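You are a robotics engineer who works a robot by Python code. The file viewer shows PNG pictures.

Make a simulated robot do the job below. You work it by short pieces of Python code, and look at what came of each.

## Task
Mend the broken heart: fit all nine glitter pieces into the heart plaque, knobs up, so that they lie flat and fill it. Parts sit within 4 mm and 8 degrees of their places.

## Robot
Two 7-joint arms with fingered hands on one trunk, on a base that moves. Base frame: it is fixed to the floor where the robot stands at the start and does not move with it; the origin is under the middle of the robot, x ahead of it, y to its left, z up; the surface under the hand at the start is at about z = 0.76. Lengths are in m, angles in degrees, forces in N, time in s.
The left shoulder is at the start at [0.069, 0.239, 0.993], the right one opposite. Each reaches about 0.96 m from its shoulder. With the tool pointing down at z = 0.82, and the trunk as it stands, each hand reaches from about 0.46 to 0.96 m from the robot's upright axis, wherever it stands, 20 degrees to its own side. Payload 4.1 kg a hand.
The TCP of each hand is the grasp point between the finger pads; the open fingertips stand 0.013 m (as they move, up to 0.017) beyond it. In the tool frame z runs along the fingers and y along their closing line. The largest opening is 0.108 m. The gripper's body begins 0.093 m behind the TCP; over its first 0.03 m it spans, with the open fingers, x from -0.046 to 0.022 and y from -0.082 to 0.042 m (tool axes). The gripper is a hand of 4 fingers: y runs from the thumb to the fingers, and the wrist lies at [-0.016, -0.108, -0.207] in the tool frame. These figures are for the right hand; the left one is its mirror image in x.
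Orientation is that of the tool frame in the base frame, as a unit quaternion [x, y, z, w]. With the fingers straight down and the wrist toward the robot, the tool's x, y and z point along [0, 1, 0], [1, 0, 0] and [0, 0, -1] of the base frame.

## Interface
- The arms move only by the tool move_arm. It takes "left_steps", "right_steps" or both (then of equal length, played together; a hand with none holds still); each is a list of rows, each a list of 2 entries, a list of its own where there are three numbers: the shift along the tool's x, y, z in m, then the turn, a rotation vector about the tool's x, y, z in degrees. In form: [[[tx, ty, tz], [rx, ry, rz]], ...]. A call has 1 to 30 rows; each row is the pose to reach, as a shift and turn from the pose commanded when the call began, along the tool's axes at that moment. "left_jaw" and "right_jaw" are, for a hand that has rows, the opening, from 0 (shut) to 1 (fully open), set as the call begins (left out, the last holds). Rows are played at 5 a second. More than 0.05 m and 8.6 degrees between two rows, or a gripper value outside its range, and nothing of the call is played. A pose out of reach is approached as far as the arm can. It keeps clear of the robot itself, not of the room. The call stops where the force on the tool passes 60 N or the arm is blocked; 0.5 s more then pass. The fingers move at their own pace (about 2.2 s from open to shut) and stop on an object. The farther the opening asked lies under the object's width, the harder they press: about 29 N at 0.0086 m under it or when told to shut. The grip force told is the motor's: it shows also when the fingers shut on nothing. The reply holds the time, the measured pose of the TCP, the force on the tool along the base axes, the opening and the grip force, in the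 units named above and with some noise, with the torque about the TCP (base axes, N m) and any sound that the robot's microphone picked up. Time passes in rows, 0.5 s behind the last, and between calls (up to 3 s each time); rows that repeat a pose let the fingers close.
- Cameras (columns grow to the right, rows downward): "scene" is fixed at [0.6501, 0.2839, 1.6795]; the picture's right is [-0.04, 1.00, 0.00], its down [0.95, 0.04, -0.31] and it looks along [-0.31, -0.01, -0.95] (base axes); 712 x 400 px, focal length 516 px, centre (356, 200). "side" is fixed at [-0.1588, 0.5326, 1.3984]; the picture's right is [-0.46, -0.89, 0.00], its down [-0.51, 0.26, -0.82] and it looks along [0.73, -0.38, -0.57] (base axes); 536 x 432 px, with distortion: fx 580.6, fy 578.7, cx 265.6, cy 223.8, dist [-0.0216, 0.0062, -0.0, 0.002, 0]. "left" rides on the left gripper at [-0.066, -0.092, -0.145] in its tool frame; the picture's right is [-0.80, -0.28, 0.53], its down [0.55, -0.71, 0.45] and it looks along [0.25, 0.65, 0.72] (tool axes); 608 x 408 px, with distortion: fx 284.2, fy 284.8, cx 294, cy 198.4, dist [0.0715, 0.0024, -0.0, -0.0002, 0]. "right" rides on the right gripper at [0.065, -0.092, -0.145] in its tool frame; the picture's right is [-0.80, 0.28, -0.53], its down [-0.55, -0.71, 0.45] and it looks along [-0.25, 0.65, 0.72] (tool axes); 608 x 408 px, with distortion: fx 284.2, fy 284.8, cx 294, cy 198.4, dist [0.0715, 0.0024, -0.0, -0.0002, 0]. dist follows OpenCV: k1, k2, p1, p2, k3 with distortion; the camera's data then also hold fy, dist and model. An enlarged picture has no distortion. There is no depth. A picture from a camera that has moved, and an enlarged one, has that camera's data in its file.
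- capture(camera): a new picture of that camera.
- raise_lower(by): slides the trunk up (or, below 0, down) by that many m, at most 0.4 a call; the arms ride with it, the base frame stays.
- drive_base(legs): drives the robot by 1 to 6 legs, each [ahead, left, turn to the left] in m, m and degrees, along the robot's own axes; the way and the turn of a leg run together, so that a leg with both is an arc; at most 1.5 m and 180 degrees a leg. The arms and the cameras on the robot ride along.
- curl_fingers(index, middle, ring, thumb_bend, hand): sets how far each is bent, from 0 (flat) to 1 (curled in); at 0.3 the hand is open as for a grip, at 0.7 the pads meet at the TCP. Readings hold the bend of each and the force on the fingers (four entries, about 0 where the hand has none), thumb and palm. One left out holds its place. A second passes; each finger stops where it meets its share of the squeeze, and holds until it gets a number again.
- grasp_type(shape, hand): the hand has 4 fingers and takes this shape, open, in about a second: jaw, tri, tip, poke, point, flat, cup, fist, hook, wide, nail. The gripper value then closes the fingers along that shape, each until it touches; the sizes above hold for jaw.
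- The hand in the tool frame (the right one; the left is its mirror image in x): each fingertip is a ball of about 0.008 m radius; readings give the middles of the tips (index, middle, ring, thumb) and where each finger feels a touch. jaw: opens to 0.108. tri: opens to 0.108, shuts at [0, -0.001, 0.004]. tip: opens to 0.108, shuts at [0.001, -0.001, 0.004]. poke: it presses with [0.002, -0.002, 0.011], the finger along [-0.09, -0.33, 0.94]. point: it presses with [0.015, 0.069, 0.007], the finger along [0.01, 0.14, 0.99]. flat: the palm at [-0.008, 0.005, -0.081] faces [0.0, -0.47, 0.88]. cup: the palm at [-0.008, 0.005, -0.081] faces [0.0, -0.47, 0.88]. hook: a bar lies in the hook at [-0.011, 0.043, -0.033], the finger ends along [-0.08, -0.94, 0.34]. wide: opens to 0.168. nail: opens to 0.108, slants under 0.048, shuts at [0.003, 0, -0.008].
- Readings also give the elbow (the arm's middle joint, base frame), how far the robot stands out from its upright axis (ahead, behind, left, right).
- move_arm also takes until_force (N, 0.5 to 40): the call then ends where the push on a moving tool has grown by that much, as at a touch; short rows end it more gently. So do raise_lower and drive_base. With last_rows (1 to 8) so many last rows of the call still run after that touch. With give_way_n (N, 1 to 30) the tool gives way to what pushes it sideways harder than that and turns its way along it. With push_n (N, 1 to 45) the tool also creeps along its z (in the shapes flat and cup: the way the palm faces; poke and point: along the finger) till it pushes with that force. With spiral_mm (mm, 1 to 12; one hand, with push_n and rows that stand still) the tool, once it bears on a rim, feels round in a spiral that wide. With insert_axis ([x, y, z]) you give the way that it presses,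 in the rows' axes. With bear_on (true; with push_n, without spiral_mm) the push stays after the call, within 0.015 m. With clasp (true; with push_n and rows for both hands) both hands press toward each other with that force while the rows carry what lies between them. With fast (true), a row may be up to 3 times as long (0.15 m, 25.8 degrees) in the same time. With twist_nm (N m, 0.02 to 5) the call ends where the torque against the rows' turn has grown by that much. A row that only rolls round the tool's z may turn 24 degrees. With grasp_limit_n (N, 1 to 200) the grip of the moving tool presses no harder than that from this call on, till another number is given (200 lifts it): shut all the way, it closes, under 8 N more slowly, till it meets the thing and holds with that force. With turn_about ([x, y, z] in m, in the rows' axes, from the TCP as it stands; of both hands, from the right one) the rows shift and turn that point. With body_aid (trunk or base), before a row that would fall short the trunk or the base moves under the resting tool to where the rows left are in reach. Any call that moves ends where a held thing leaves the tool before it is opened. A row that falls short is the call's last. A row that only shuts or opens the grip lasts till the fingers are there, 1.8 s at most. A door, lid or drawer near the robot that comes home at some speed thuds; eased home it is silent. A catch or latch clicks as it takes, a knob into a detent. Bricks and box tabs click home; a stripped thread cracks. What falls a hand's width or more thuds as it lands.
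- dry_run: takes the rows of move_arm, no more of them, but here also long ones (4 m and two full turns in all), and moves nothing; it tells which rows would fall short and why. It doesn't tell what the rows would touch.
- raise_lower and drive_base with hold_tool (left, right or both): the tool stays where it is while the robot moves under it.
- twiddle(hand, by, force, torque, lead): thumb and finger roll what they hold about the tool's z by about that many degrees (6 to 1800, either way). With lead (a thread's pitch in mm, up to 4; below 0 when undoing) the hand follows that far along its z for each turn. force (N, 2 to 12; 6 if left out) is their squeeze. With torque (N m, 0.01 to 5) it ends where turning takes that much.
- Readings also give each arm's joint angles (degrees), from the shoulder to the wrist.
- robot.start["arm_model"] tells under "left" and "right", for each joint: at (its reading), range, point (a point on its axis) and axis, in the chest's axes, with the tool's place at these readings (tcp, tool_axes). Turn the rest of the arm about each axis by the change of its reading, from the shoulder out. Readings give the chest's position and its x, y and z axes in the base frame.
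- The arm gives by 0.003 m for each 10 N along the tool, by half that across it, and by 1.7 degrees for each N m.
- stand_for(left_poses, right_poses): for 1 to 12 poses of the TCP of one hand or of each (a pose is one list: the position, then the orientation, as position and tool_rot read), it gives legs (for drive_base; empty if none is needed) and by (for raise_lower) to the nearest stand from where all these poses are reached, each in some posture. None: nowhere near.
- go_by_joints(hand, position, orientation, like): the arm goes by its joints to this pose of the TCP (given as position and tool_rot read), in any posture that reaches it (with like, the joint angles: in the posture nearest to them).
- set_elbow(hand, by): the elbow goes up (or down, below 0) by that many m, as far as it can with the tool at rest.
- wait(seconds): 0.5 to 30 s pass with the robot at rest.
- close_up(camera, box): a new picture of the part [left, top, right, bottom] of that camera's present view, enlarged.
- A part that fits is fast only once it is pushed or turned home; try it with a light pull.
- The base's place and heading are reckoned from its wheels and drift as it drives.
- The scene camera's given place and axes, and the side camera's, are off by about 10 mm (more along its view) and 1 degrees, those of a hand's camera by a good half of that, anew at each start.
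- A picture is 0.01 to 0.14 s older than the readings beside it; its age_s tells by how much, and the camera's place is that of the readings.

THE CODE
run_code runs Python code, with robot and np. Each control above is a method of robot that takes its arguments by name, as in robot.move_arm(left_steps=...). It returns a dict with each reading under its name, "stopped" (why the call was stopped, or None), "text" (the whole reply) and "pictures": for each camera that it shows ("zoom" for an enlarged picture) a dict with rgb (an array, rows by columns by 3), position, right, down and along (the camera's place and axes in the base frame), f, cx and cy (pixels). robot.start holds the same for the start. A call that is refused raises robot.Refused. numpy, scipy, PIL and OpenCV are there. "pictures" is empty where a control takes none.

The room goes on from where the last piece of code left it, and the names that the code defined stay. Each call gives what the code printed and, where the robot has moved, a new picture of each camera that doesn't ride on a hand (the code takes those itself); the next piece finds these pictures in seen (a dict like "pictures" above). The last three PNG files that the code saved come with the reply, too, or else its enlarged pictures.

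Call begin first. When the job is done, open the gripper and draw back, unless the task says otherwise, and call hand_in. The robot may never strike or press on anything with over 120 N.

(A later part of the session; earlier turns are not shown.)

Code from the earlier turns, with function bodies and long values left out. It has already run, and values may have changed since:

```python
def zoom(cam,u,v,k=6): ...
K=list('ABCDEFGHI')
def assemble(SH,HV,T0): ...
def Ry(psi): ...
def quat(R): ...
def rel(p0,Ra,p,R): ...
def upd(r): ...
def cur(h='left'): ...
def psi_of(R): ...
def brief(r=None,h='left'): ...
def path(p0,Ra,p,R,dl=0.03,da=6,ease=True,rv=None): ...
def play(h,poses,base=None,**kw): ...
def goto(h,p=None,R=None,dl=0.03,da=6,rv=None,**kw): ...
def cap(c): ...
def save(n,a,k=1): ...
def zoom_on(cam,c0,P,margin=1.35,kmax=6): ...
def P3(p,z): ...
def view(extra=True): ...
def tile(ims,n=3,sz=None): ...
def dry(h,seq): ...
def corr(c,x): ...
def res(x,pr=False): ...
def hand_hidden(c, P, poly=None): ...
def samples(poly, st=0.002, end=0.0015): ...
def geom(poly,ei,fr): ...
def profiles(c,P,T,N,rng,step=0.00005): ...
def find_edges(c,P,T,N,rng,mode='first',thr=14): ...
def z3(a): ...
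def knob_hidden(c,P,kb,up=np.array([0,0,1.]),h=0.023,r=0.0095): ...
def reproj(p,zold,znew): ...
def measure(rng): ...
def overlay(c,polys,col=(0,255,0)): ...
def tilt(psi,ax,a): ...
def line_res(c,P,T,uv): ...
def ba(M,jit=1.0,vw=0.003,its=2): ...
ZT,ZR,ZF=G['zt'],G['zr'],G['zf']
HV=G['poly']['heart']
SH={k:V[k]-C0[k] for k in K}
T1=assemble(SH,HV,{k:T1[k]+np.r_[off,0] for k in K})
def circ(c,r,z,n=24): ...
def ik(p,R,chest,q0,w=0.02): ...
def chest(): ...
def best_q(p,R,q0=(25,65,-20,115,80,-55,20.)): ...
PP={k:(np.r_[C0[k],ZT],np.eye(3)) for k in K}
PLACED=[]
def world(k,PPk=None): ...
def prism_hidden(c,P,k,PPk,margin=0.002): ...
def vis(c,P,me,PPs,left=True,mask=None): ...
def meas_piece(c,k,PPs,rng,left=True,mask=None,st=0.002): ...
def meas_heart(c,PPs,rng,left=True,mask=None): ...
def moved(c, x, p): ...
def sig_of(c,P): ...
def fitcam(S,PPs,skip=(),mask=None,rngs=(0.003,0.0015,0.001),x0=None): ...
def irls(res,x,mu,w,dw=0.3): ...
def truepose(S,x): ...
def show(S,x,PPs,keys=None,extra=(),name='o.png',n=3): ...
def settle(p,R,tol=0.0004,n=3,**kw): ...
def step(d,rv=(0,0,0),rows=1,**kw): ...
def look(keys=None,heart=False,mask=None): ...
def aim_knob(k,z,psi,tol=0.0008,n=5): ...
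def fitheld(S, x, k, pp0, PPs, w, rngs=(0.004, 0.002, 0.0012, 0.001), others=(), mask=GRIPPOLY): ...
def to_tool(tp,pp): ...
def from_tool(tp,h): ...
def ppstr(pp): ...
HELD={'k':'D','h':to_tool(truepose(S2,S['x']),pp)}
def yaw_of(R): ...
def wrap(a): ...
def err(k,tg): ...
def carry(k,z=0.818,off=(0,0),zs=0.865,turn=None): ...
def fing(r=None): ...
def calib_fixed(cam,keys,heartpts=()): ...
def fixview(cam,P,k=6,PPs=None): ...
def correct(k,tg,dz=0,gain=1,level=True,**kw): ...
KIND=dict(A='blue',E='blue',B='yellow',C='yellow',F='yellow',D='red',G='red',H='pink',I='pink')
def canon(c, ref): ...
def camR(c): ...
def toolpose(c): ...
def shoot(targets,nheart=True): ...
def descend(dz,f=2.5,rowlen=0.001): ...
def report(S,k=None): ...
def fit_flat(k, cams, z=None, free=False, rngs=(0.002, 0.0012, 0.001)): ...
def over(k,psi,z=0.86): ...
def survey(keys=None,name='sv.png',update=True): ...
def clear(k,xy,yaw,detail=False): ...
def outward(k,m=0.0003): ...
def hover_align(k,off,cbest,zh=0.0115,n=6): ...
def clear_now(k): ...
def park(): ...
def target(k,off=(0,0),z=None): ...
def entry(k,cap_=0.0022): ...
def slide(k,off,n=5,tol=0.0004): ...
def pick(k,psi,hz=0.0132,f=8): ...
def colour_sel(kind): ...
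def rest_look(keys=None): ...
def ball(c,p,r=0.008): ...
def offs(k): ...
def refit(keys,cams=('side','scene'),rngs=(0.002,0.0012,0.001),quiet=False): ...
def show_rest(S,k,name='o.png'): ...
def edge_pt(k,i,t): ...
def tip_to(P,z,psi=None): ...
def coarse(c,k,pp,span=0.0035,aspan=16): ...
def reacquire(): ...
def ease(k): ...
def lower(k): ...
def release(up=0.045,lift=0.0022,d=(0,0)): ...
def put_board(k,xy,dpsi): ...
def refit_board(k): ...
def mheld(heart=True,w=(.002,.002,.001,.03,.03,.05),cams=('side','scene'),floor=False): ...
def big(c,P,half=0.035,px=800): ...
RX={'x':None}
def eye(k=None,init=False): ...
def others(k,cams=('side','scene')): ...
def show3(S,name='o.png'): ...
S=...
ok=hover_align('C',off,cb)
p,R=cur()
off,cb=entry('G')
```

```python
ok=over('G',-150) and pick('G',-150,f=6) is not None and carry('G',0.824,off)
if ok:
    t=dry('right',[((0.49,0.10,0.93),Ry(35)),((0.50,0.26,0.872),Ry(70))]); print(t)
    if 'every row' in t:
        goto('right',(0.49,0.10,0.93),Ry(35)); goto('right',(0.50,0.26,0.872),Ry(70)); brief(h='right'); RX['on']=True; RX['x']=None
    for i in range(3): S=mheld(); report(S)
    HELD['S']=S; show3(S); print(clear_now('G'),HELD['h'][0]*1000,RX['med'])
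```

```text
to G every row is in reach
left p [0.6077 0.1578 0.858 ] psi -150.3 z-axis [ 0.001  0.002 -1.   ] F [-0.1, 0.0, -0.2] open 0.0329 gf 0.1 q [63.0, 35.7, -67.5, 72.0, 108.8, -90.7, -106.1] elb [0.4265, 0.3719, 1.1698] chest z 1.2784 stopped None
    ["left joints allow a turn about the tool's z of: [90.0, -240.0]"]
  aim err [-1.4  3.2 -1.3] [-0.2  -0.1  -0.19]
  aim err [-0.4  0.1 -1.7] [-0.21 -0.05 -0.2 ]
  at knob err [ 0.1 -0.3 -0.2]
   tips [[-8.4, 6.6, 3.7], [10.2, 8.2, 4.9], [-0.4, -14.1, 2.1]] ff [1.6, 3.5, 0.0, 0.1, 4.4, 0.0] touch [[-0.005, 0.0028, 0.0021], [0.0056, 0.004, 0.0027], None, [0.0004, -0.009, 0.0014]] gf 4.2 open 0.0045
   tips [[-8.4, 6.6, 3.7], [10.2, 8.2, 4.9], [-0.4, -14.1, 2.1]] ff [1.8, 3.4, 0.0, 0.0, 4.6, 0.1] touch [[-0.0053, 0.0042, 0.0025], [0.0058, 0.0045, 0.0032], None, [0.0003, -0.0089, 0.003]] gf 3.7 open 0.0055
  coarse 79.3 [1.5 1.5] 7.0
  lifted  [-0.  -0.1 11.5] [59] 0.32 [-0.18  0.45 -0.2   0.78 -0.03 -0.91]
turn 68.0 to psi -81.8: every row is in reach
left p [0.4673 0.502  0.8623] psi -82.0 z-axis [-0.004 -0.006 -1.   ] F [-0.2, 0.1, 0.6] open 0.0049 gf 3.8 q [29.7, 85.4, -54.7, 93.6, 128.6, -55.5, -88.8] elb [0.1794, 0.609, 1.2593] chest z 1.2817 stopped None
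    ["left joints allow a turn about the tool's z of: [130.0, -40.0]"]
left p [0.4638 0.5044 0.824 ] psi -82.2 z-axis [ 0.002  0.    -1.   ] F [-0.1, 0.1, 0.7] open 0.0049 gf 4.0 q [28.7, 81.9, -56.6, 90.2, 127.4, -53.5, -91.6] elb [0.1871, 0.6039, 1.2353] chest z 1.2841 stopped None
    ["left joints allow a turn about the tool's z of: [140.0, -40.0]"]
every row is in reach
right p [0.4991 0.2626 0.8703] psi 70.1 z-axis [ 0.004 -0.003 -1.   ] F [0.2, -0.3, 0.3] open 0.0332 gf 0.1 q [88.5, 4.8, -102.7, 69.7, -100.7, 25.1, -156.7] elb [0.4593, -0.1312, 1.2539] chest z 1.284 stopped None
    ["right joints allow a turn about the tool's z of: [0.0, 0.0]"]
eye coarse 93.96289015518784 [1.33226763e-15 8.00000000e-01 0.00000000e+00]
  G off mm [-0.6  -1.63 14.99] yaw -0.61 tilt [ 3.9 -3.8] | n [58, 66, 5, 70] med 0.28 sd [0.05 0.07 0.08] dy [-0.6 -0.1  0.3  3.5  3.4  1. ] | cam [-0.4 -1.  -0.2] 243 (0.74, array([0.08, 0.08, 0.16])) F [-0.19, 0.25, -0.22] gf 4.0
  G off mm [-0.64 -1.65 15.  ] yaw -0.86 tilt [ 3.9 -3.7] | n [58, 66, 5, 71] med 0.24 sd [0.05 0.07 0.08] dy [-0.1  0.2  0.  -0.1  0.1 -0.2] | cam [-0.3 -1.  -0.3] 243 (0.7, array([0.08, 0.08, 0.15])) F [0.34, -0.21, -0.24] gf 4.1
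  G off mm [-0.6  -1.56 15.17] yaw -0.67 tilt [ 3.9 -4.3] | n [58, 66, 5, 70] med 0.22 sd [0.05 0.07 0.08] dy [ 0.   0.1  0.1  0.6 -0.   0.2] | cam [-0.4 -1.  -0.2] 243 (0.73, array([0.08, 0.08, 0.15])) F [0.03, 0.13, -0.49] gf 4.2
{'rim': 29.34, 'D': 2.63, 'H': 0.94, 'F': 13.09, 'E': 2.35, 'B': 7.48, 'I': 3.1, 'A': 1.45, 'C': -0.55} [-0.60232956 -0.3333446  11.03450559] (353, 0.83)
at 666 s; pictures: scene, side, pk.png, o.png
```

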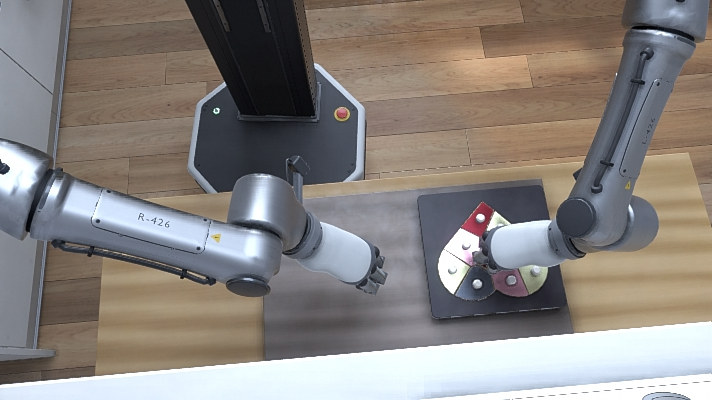

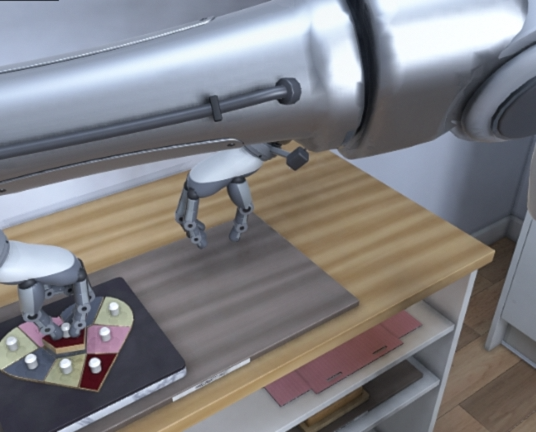

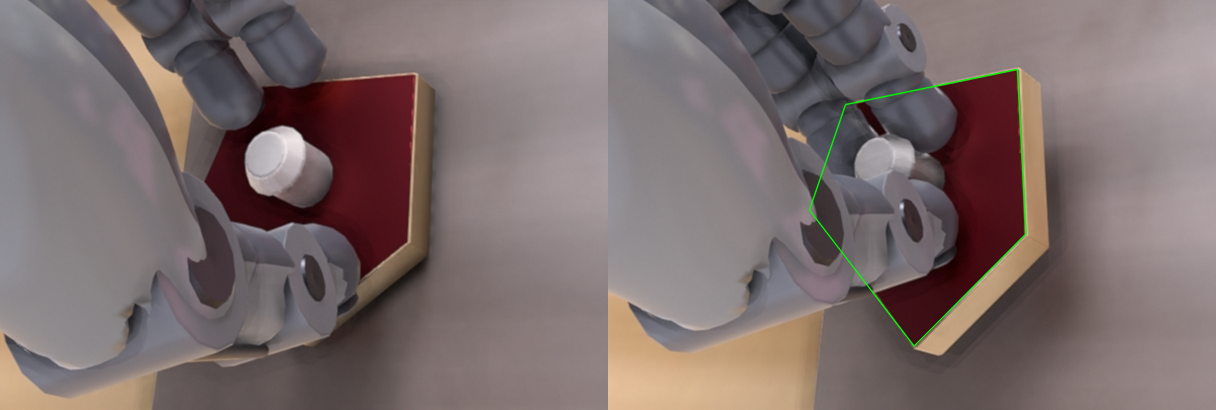

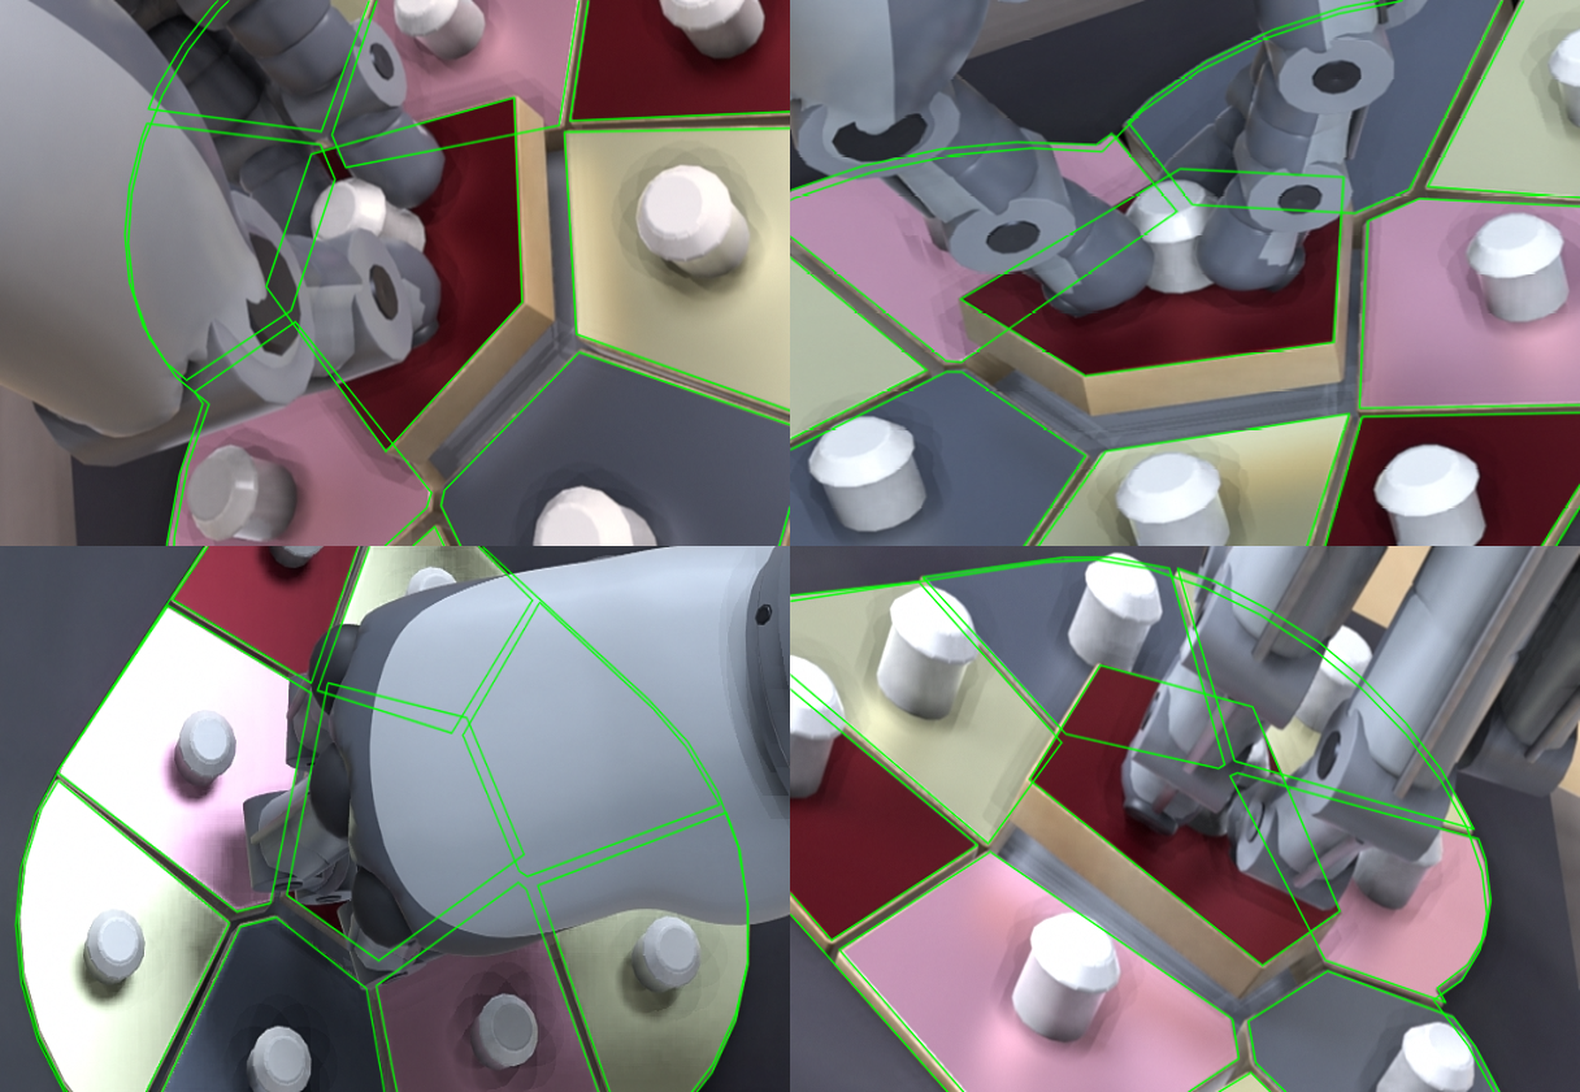

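```python
ok=hover_align('G',off,cb,n=8); brief()
if ok:
    r=descend(0.006,f=2); S=mheld(); report(S); print('     clear',clear_now('G')); HELD['S']=S
    if not r['stopped']: print(lower('G'))
show3(HELD['S']); fing()
```

```text
G off mm [ 0.24 -0.4  12.25] yaw -1.86 tilt [-0.2  0.1] | n [58, 60, 15, 69] med 0.29 sd [0.05 0.07 0.07] dy [ 0.1 -0.2 -0.2 -0.2  0.  -0.1] | cam [ 1.2 -1.1 -0.8] 237 (0.64, array([0.08, 0.1 , 0.15])) F [0.11, 0.37, 0.29] gf 4.2
     clear {'rim': 28.09, 'D': 4.15, 'H': 1.67, 'F': 12.95, 'E': 1.65, 'B': 6.48, 'I': 1.11, 'A': 1.7, 'C': 1.08}
left p [0.4655 0.5057 0.8206] psi -82.9 z-axis [ 0.071 -0.078 -0.994] F [-0.2, -0.8, -0.5] open 0.0055 gf 4.2 q [24.8, 81.3, -52.5, 87.2, 133.4, -54.4, -100.5] elb [0.1756, 0.6047, 1.2241] chest z 1.284 stopped None
  descend: None F [0.2, 0.7, -0.3]
  G off mm [0.62 0.38 6.78] yaw -2.29 tilt [-0.3  0.6] | n [58, 60, 15, 69] med 0.27 sd [0.05 0.07 0.07] dy [-0.  -0.1 -0.1 -0.5 -0.1 -0.5] | cam [-0.1 -0.6 -0.5] 237 (0.7, array([0.08, 0.1 , 0.14])) F [0.21, -0.11, 0.01] gf 3.8
     clear {'rim': 27.6, 'D': 4.89, 'H': 2.27, 'F': 13.45, 'E': 1.78, 'B': 5.75, 'I': 0.23, 'A': 1.15, 'C': 1.41}
  descend: stopped in row 9 (left h F [0.0, 0.1, 1.6]
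  G off mm [ 0.06  0.38 -0.43] yaw -2.26 tilt [ 0.2 -0.1] | n [58, 56, 15, 62] med 0.19 sd [0.05 0.07 0.07] dy [-0.   0.2  0.   0.6  0.5  0. ] | cam [-0.4  0.2  1. ] 244 (0.66, array([0.08, 0.1 , 0.14])) F [0.22, 0.53, 1.82] gf 4.8
     clear {'rim': 28.17, 'D': 4.46, 'H': 2.22, 'F': 13.74, 'E': 2.38, 'B': 5.75, 'I': 0.73, 'A': 0.78, 'C': 0.76}
True
   tips [[-9.7, 6.9, 4.1], [10.5, 7.9, 5.8], [0.4, -13.1, 3.2]] ff [2.1, 3.2, 0.0, 0.0, 7.4, 0.0] touch [[-0.0044, 0.0041, 0.0017], [0.006, 0.0041, 0.0022], None, [-0.0016, -0.0119, 0.0062]] gf 4.8 open 0.0054
at 673 s; pictures: scene, side, o.png
```

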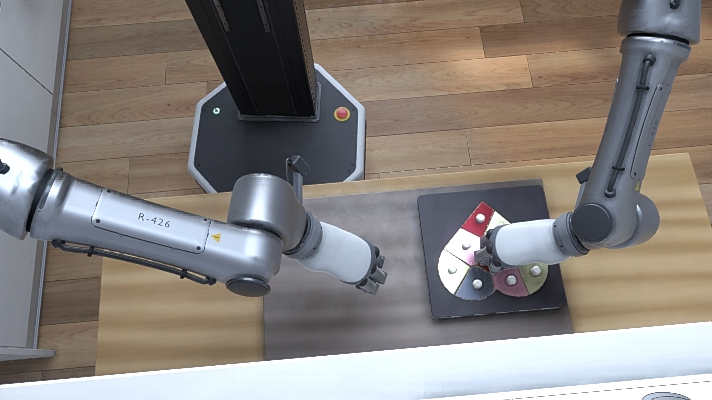

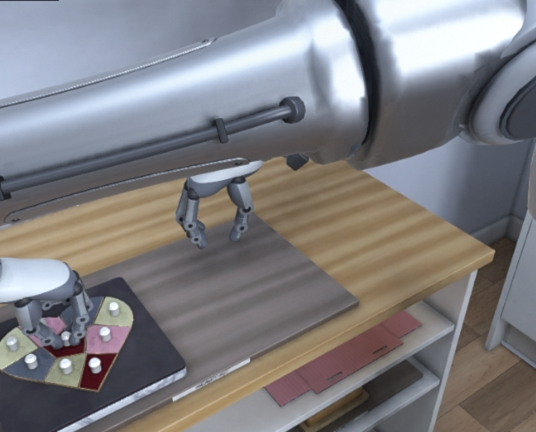

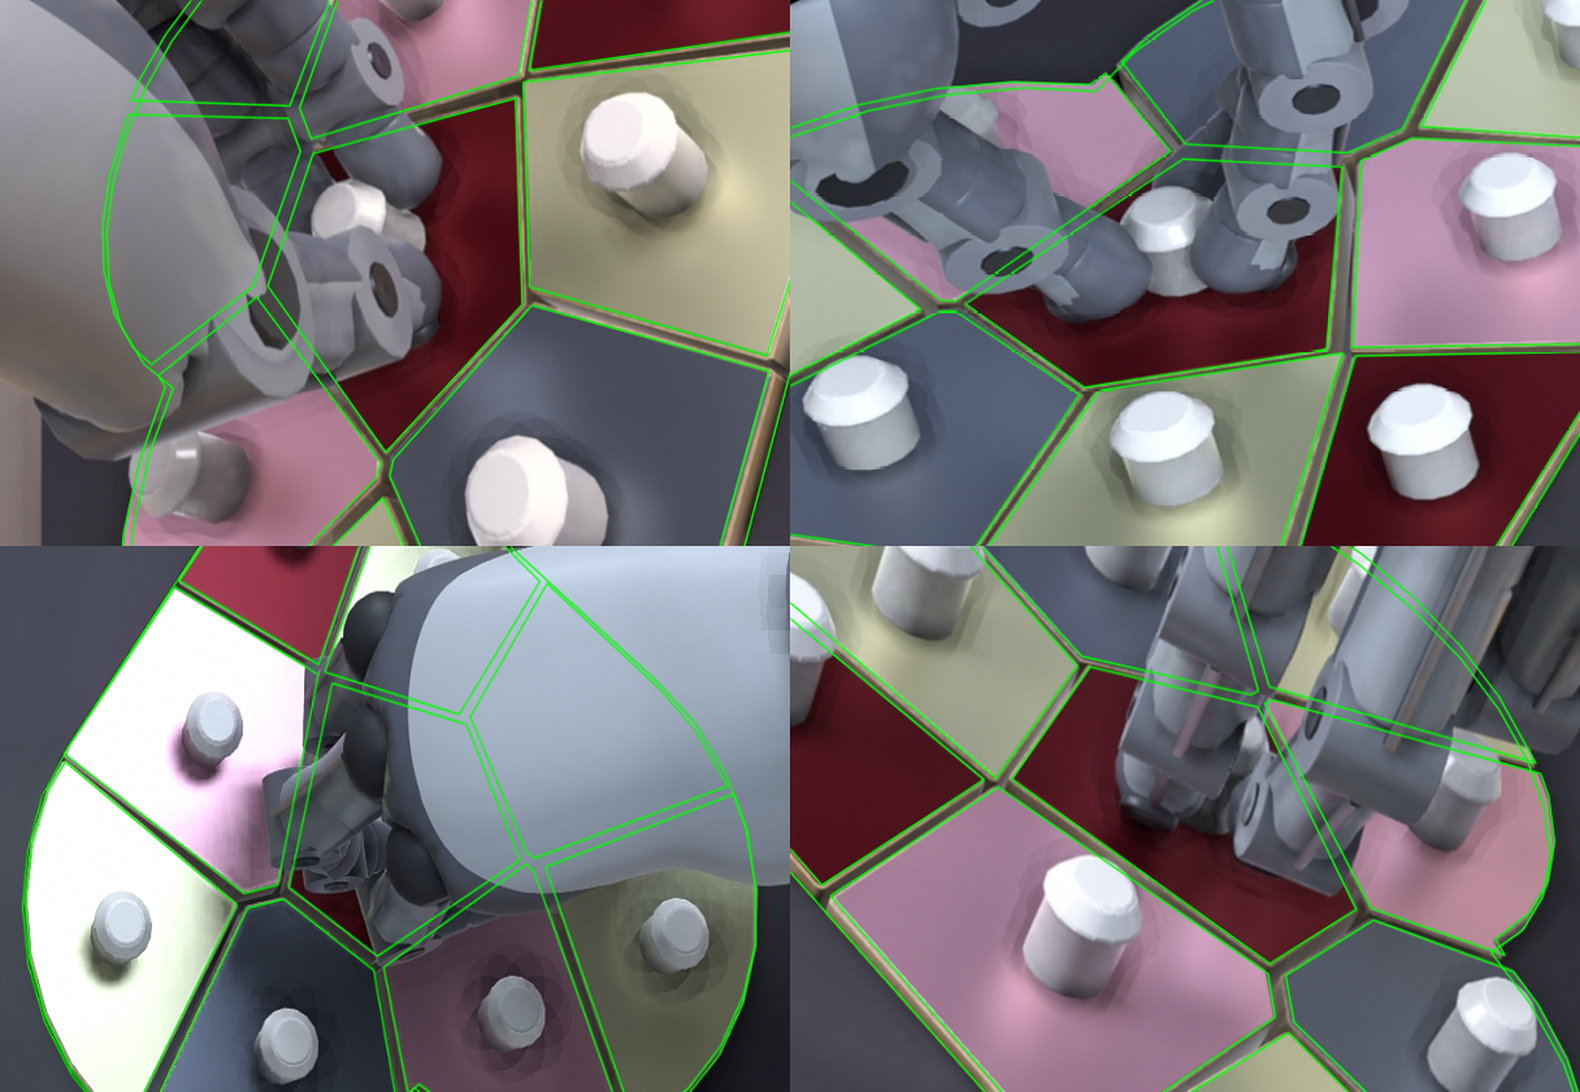

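```python
step((0,0,0.0008),rows=2); S=mheld(); report(S); HELD['S']=S
print(slide('G',np.array([0.0002,-0.0005,0.0]),n=3,tol=0.0005))
release(lift=0.0022); RX['on']=False
p,R=cur(); goto('left',np.r_[p[:2],0.88],Ry(-85)); brief()
goto('left',(0.44,0.68,0.90),Ry(-85)); brief()
survey()
```

```text
G off mm [0.07 0.18 0.64] yaw -2.53 tilt [-0.5  0.1] | n [59, 59, 15, 64] med 0.22 sd [0.05 0.07 0.07] dy [-0.1 -0.   0.  -0.1 -0.7 -0.2] | cam [0.1 0.  0.7] 245 (0.72, array([0.08, 0.1 , 0.14])) F [0.31, -0.05, -0.32] gf 4.1
  G off mm [ 0.38 -0.74  0.86] yaw 1.12 tilt [-0.5  0.3] | n [59, 59, 14, 63] med 0.18 sd [0.05 0.07 0.08] dy [ 0.   0.2  0.1 -0.1 -0.2  1.1] | cam [-0.3 -1.4  0. ] 246 (0.66, array([0.08, 0.09, 0.13])) F [0.09, 0.35, -0.18] gf 4.4
     clear {'rim': 27.3, 'D': 4.54, 'H': 0.74, 'F': 13.06, 'E': 0.51, 'B': 6.93, 'I': 1.07, 'A': 1.44, 'C': 0.64} None
  G off mm [0.01 0.11 0.83] yaw 0.06 tilt [-0.9 -0.1] | n [59, 60, 14, 62] med 0.15 sd [0.05 0.07 0.08] dy [-0.   0.2  0.1  0.4 -0.5  0.2] | cam [-0.6  0.1 -1.1] 235 (0.74, array([0.08, 0.1 , 0.14])) F [-0.18, 0.09, -0.04] gf 4.1
     clear {'rim': 27.57, 'D': 4.33, 'H': 1.97, 'F': 13.8, 'E': 1.52, 'B': 6.08, 'I': 1.21, 'A': 0.83, 'C': 0.42} None
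  G off mm [-0.18 -0.24  0.74] yaw -1.34 tilt [-0.4  1.2] | n [59, 58, 14, 63] med 0.19 sd [0.06 0.07 0.08] dy [-0.2 -0.4 -0.1 -1.3  0.5 -1.4] | cam [-0.6  0.1 -1.1] 235 (0.74, array([0.08, 0.1 , 0.14])) F [-0.23, 0.18, -0.06] gf 3.9
     clear {'rim': 28.33, 'D': 3.8, 'H': 1.76, 'F': 13.11, 'E': 1.83, 'B': 6.59, 'I': 1.65, 'A': 1.66, 'C': 0.59} None
False
  G off mm [-0.07 -1.11  3.16] yaw -1.19 tilt [-0.3  0.7] | n [59, 60, 15, 69] med 0.29 sd [0.05 0.07 0.07] dy [-0.1  0.2  0.2  0.5  0.1  0.1] | cam [-0.7 -0.5  0.1] 233 (0.75, array([0.08, 0.1 , 0.14])) F [-0.31, 0.26, -0.25] gf 4.2
     clear {'rim': 28.46, 'D': 3.58, 'H': 1.08, 'F': 12.34, 'E': 1.29, 'B': 7.34, 'I': 2.04, 'A': 2.42, 'C': 0.81}
   tips [[-10.8, 17.4, 3.3], [10.2, 18.7, 4.1], [1.3, -19.3, 2.2]] ff [0.0, 0.0, 0.0, 0.0, 0.0, 0.1] touch None gf 0.1 open 0.0227
left p [0.4631 0.5047 0.878 ] psi -85.0 z-axis [ 0.008  0.006 -1.   ] F [0.6, -1.1, -0.6] open 0.0332 gf 0.0 q [28.8, 87.1, -52.3, 96.0, 127.5, -57.2, -89.1] elb [0.1715, 0.6128, 1.2692] chest z 1.284 stopped None
    ["left joints allow a turn about the tool's z of: [130.0, -40.0]"]
left p [0.4413 0.6813 0.9012] psi -85.0 z-axis [-0.002 -0.008 -1.   ] F [0.7, -1.1, 0.9] open 0.0332 gf 0.0 q [29.8, 82.6, -47.7, 58.3, 132.7, -83.8, -113.1] elb [0.1881, 0.6056, 1.2554] chest z 1.2865 stopped None
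    ["left joints allow a turn about the tool's z of: [80.0, -70.0]"]
  survey D off mm [-0.5  -0.13] yaw -1.07 moved [-0.15  0.03] [112] 0.29 
  survey H off mm [-0.85 -0.41] yaw -0.87 moved [0.06 0.07] [122] 0.55 
  survey F off mm [-1.25 -1.26] yaw -3.44 moved [-0.06  0.  ] [106] 0.46 
  survey E off mm [ 0.01 -0.98] yaw -1.89 moved [-0.16  0.04] [102] 0.56 
  survey B off mm [0.18 0.21] yaw -0.89 moved [-0.04 -0.  ] [108] 0.52 
  survey I off mm [ 0.42 -0.38] yaw -0.45 moved [-0.02  0.  ] [105] 0.59 
  survey A off mm [ 0.15 -0.11] yaw -1.18 moved [-0.19  0.15] [109] 0.41 
  survey C off mm [ 0.2  -0.19] yaw -1.73 moved [-0.28 -0.02] [106] 0.29 
  survey G off mm [ 0.23 -1.04] yaw -2.79 moved [0.29 0.07] [110] 0.17
at 688 s; pictures: scene, side, sv.png
```

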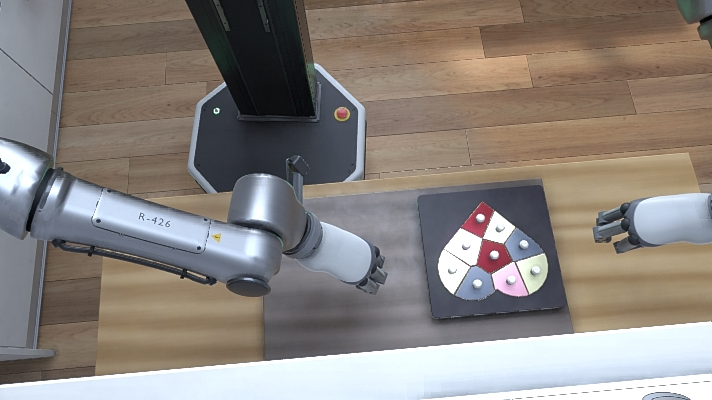

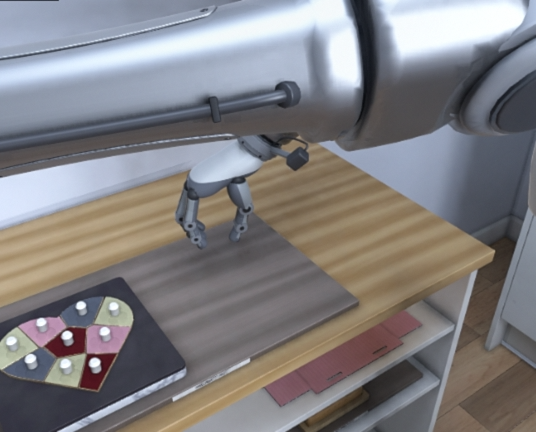

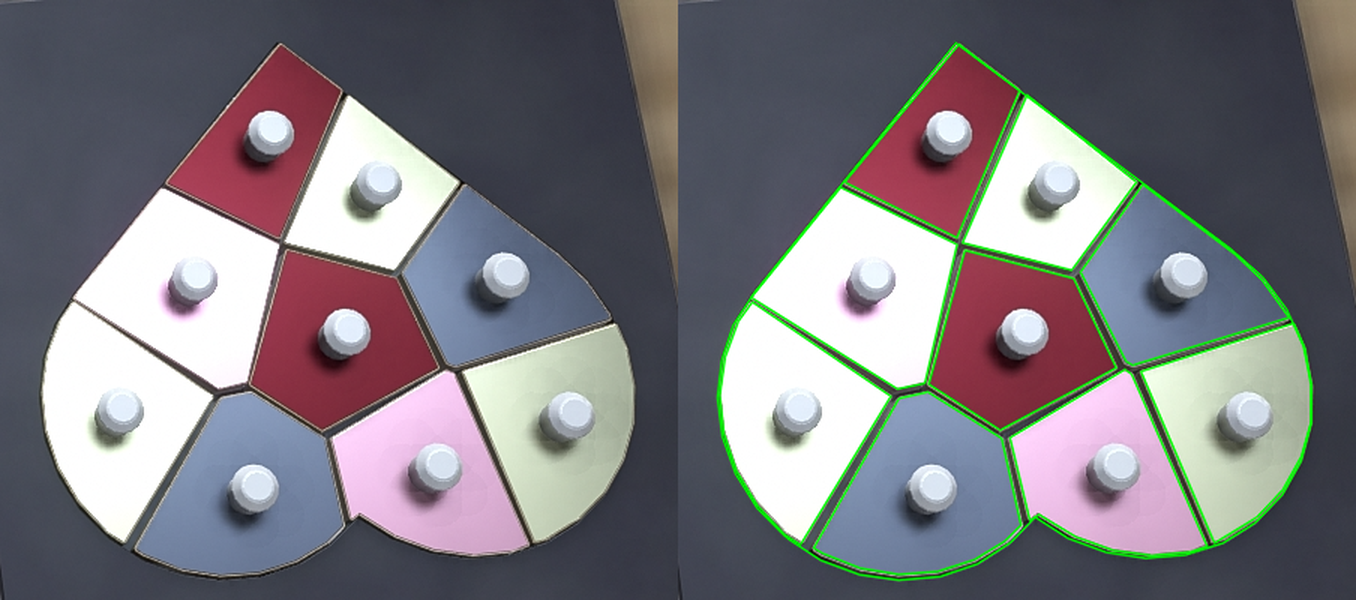

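```python
eye(); print(RX['med'])
for k in K:
    cs=[(fixview('scene',PP[k][0])[0],False),(fixview('side',PP[k][0])[0],False)]+([(RX['z'][k],False)] if k in RX['z'] else [])
    pp,n,med=fit_flat(k,cs,free=True,rngs=(0.0015,0.001,0.001)); tg=target(k)
    print(k,'off mm',((pp[0]-tg[0])*1000).round(1),'yaw %.1f'%wrap(yaw_of(pp[1])-yaw_of(tg[1])),'tilt %.1f'%np.degrees(np.linalg.norm(pp[1][:2,2])),n,med)
# swapped B and F
def bis(k,i): d=SH[k][i]; return np.arctan2(d[1],d[0])
Ts={k:T1[k].copy() for k in K}
Ts['B']=np.r_[T1['F'][:2],T1['F'][2]+bis('F',0)-bis('B',1)]; Ts['F']=np.r_[T1['B'][:2],T1['B'][2]+bis('B',1)-bis('F',0)]
print('as laid:'); _=assemble(SH,HV,T1); print('swapped:'); _=assemble(SH,HV,Ts)
c=RX['full']; a=zoom_on('right',c,P3(HV,ZR),1.15); b=zoom('side',68,342,3.6)
save('o.png',tile([a,b],2,(608,440)),1.4)
```

```text
(551, 0.83)
A off mm [ 0.2 -0.  -0. ] yaw -1.3 tilt 0.3 [109, 98, 54] 0.64
B off mm [0.4 0.  0.2] yaw -0.9 tilt 0.1 [108, 71, 85] 0.67
C off mm [ 0.3 -0.2  0.2] yaw -1.6 tilt 0.2 [106, 97, 75] 0.31
D off mm [-0.5 -0.1 -0.1] yaw -0.9 tilt 0.2 [112, 112, 97] 0.25
E off mm [ 0.  -0.7 -0.2] yaw -2.0 tilt 0.2 [101, 70, 68] 0.57
F off mm [-1.4 -1.1  0.2] yaw -3.1 tilt 0.7 [108, 108, 96] 0.83
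G off mm [ 0.2 -0.9 -0.3] yaw -2.8 tilt 0.2 [110, 100, 83] 0.34
H off mm [-0.7 -0.4  0.3] yaw -0.7 tilt 0.5 [122, 112, 110] 0.79
I off mm [ 0.5 -0.4  0. ] yaw -0.3 tilt 0.6 [104, 95, 83] 0.5
as laid:
gaps [2.32914175 1.25454059] rms 0.12349736192533539
swapped:
gaps [2.32946518 1.17255935] rms 0.5943872322789508
at 688 s; pictures: o.png
```

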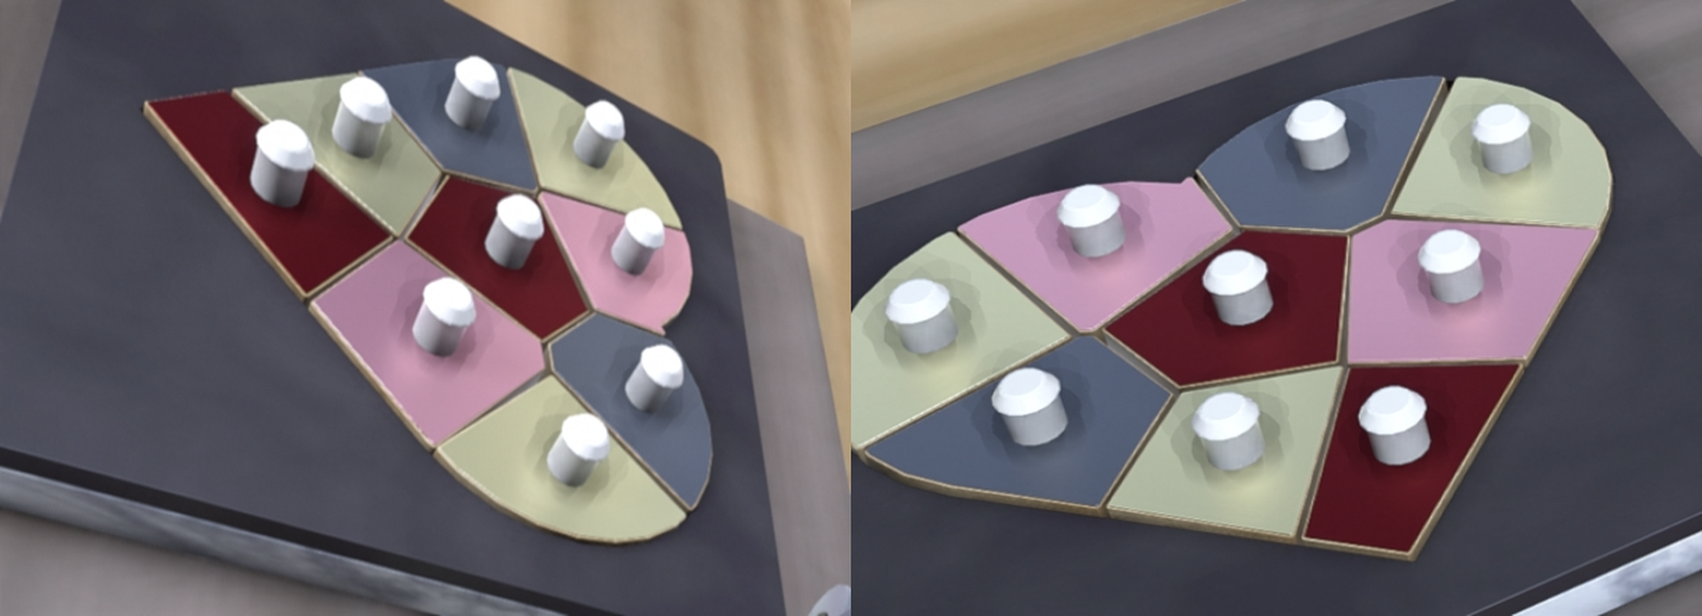

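```python
t=dry('right',[((0.49,0.12,0.93),Ry(40)),((0.48,-0.14,0.98),Ry(0))]); print(t)
if 'every row' in t:
    goto('right',(0.49,0.12,0.93),Ry(40),right_jaw=1.0); goto('right',(0.48,-0.14,0.98),Ry(0)); brief(h='right')
t=dry('left',[((0.40,0.70,0.98),Ry(-80))]); print(t)
if 'every row' in t: goto('left',(0.40,0.70,0.98),Ry(-80),left_jaw=1.0)
upd(robot.wait(seconds=3)); brief(); survey(update=False)
```

```text
every row is in reach
right p [ 0.48   -0.1368  0.9808] psi 0.2 z-axis [ 0.  0. -1.] F [-0.5, -0.7, -0.1] open 0.1056 gf 0.1 q [86.9, 56.1, -95.5, 132.6, -136.7, 75.8, -73.8] elb [0.4089, -0.4462, 1.3488] chest z 1.2842 stopped None
    ["right joints allow a turn about the tool's z of: [290.0, -130.0]"]
every row is in reach
left p [0.4006 0.6992 0.9801] psi -80.0 z-axis [-0.     0.002 -1.   ] F [-0.2, -0.5, 0.1] open 0.1055 gf 0.1 q [25.0, 95.7, -46.4, 67.3, 141.8, -82.5, -109.9] elb [0.1406, 0.6169, 1.319] chest z 1.2841 stopped None
  survey D off mm [-0.53 -0.14] yaw -1.08 moved [-0.03 -0.01] [112] 0.3 
  survey H off mm [-0.86 -0.41] yaw -0.88 moved [-0.01 -0.  ] [122] 0.57 
  survey F off mm [-1.25 -1.26] yaw -3.43 moved [ 0. -0.] [106] 0.46 
  survey E off mm [ 0.04 -0.93] yaw -2.05 moved [0.03 0.06] [102] 0.76 
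  survey B off mm [0.16 0.22] yaw -0.88 moved [-0.02  0.  ] [108] 0.52 
  survey I off mm [ 0.42 -0.38] yaw -0.45 moved [0. 0.] [105] 0.6 
  survey A off mm [ 0.1  -0.08] yaw -1.25 moved [-0.05  0.02] [109] 0.7 
  survey C off mm [ 0.16 -0.18] yaw -1.72 moved [-0.04  0.01] [106] 0.32 
  survey G off mm [ 0.23 -1.04] yaw -2.79 moved [-0. -0.] [110] 0.16
at 697 s; pictures: scene, side, sv.png
```

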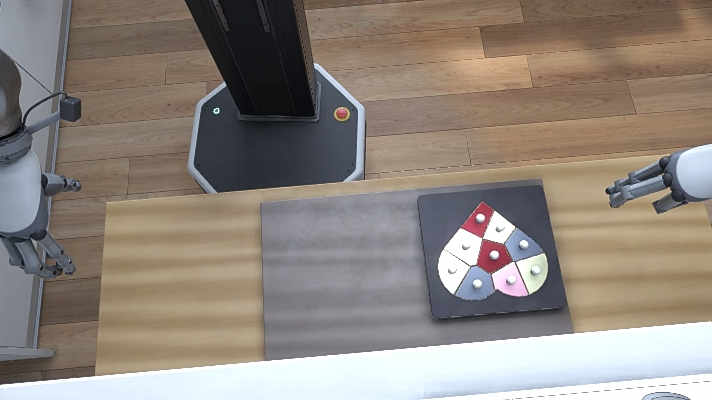

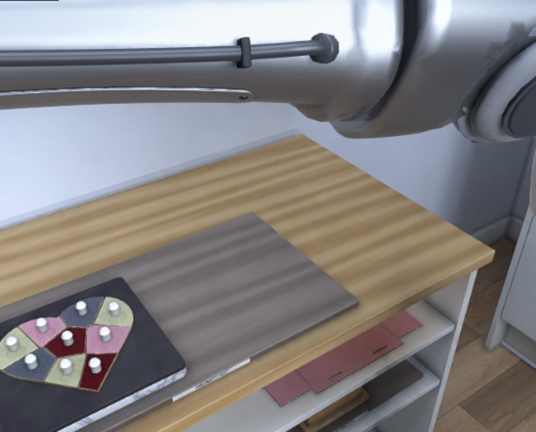

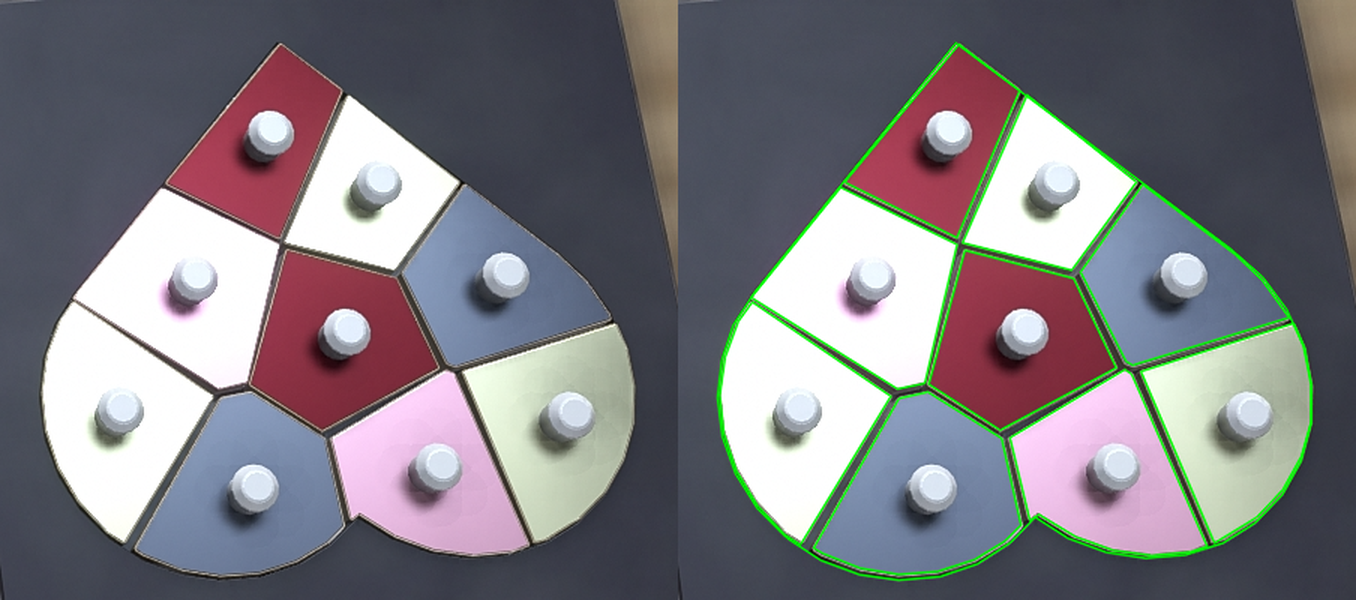

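Request:
hand_in()

```text
Handed in.
```

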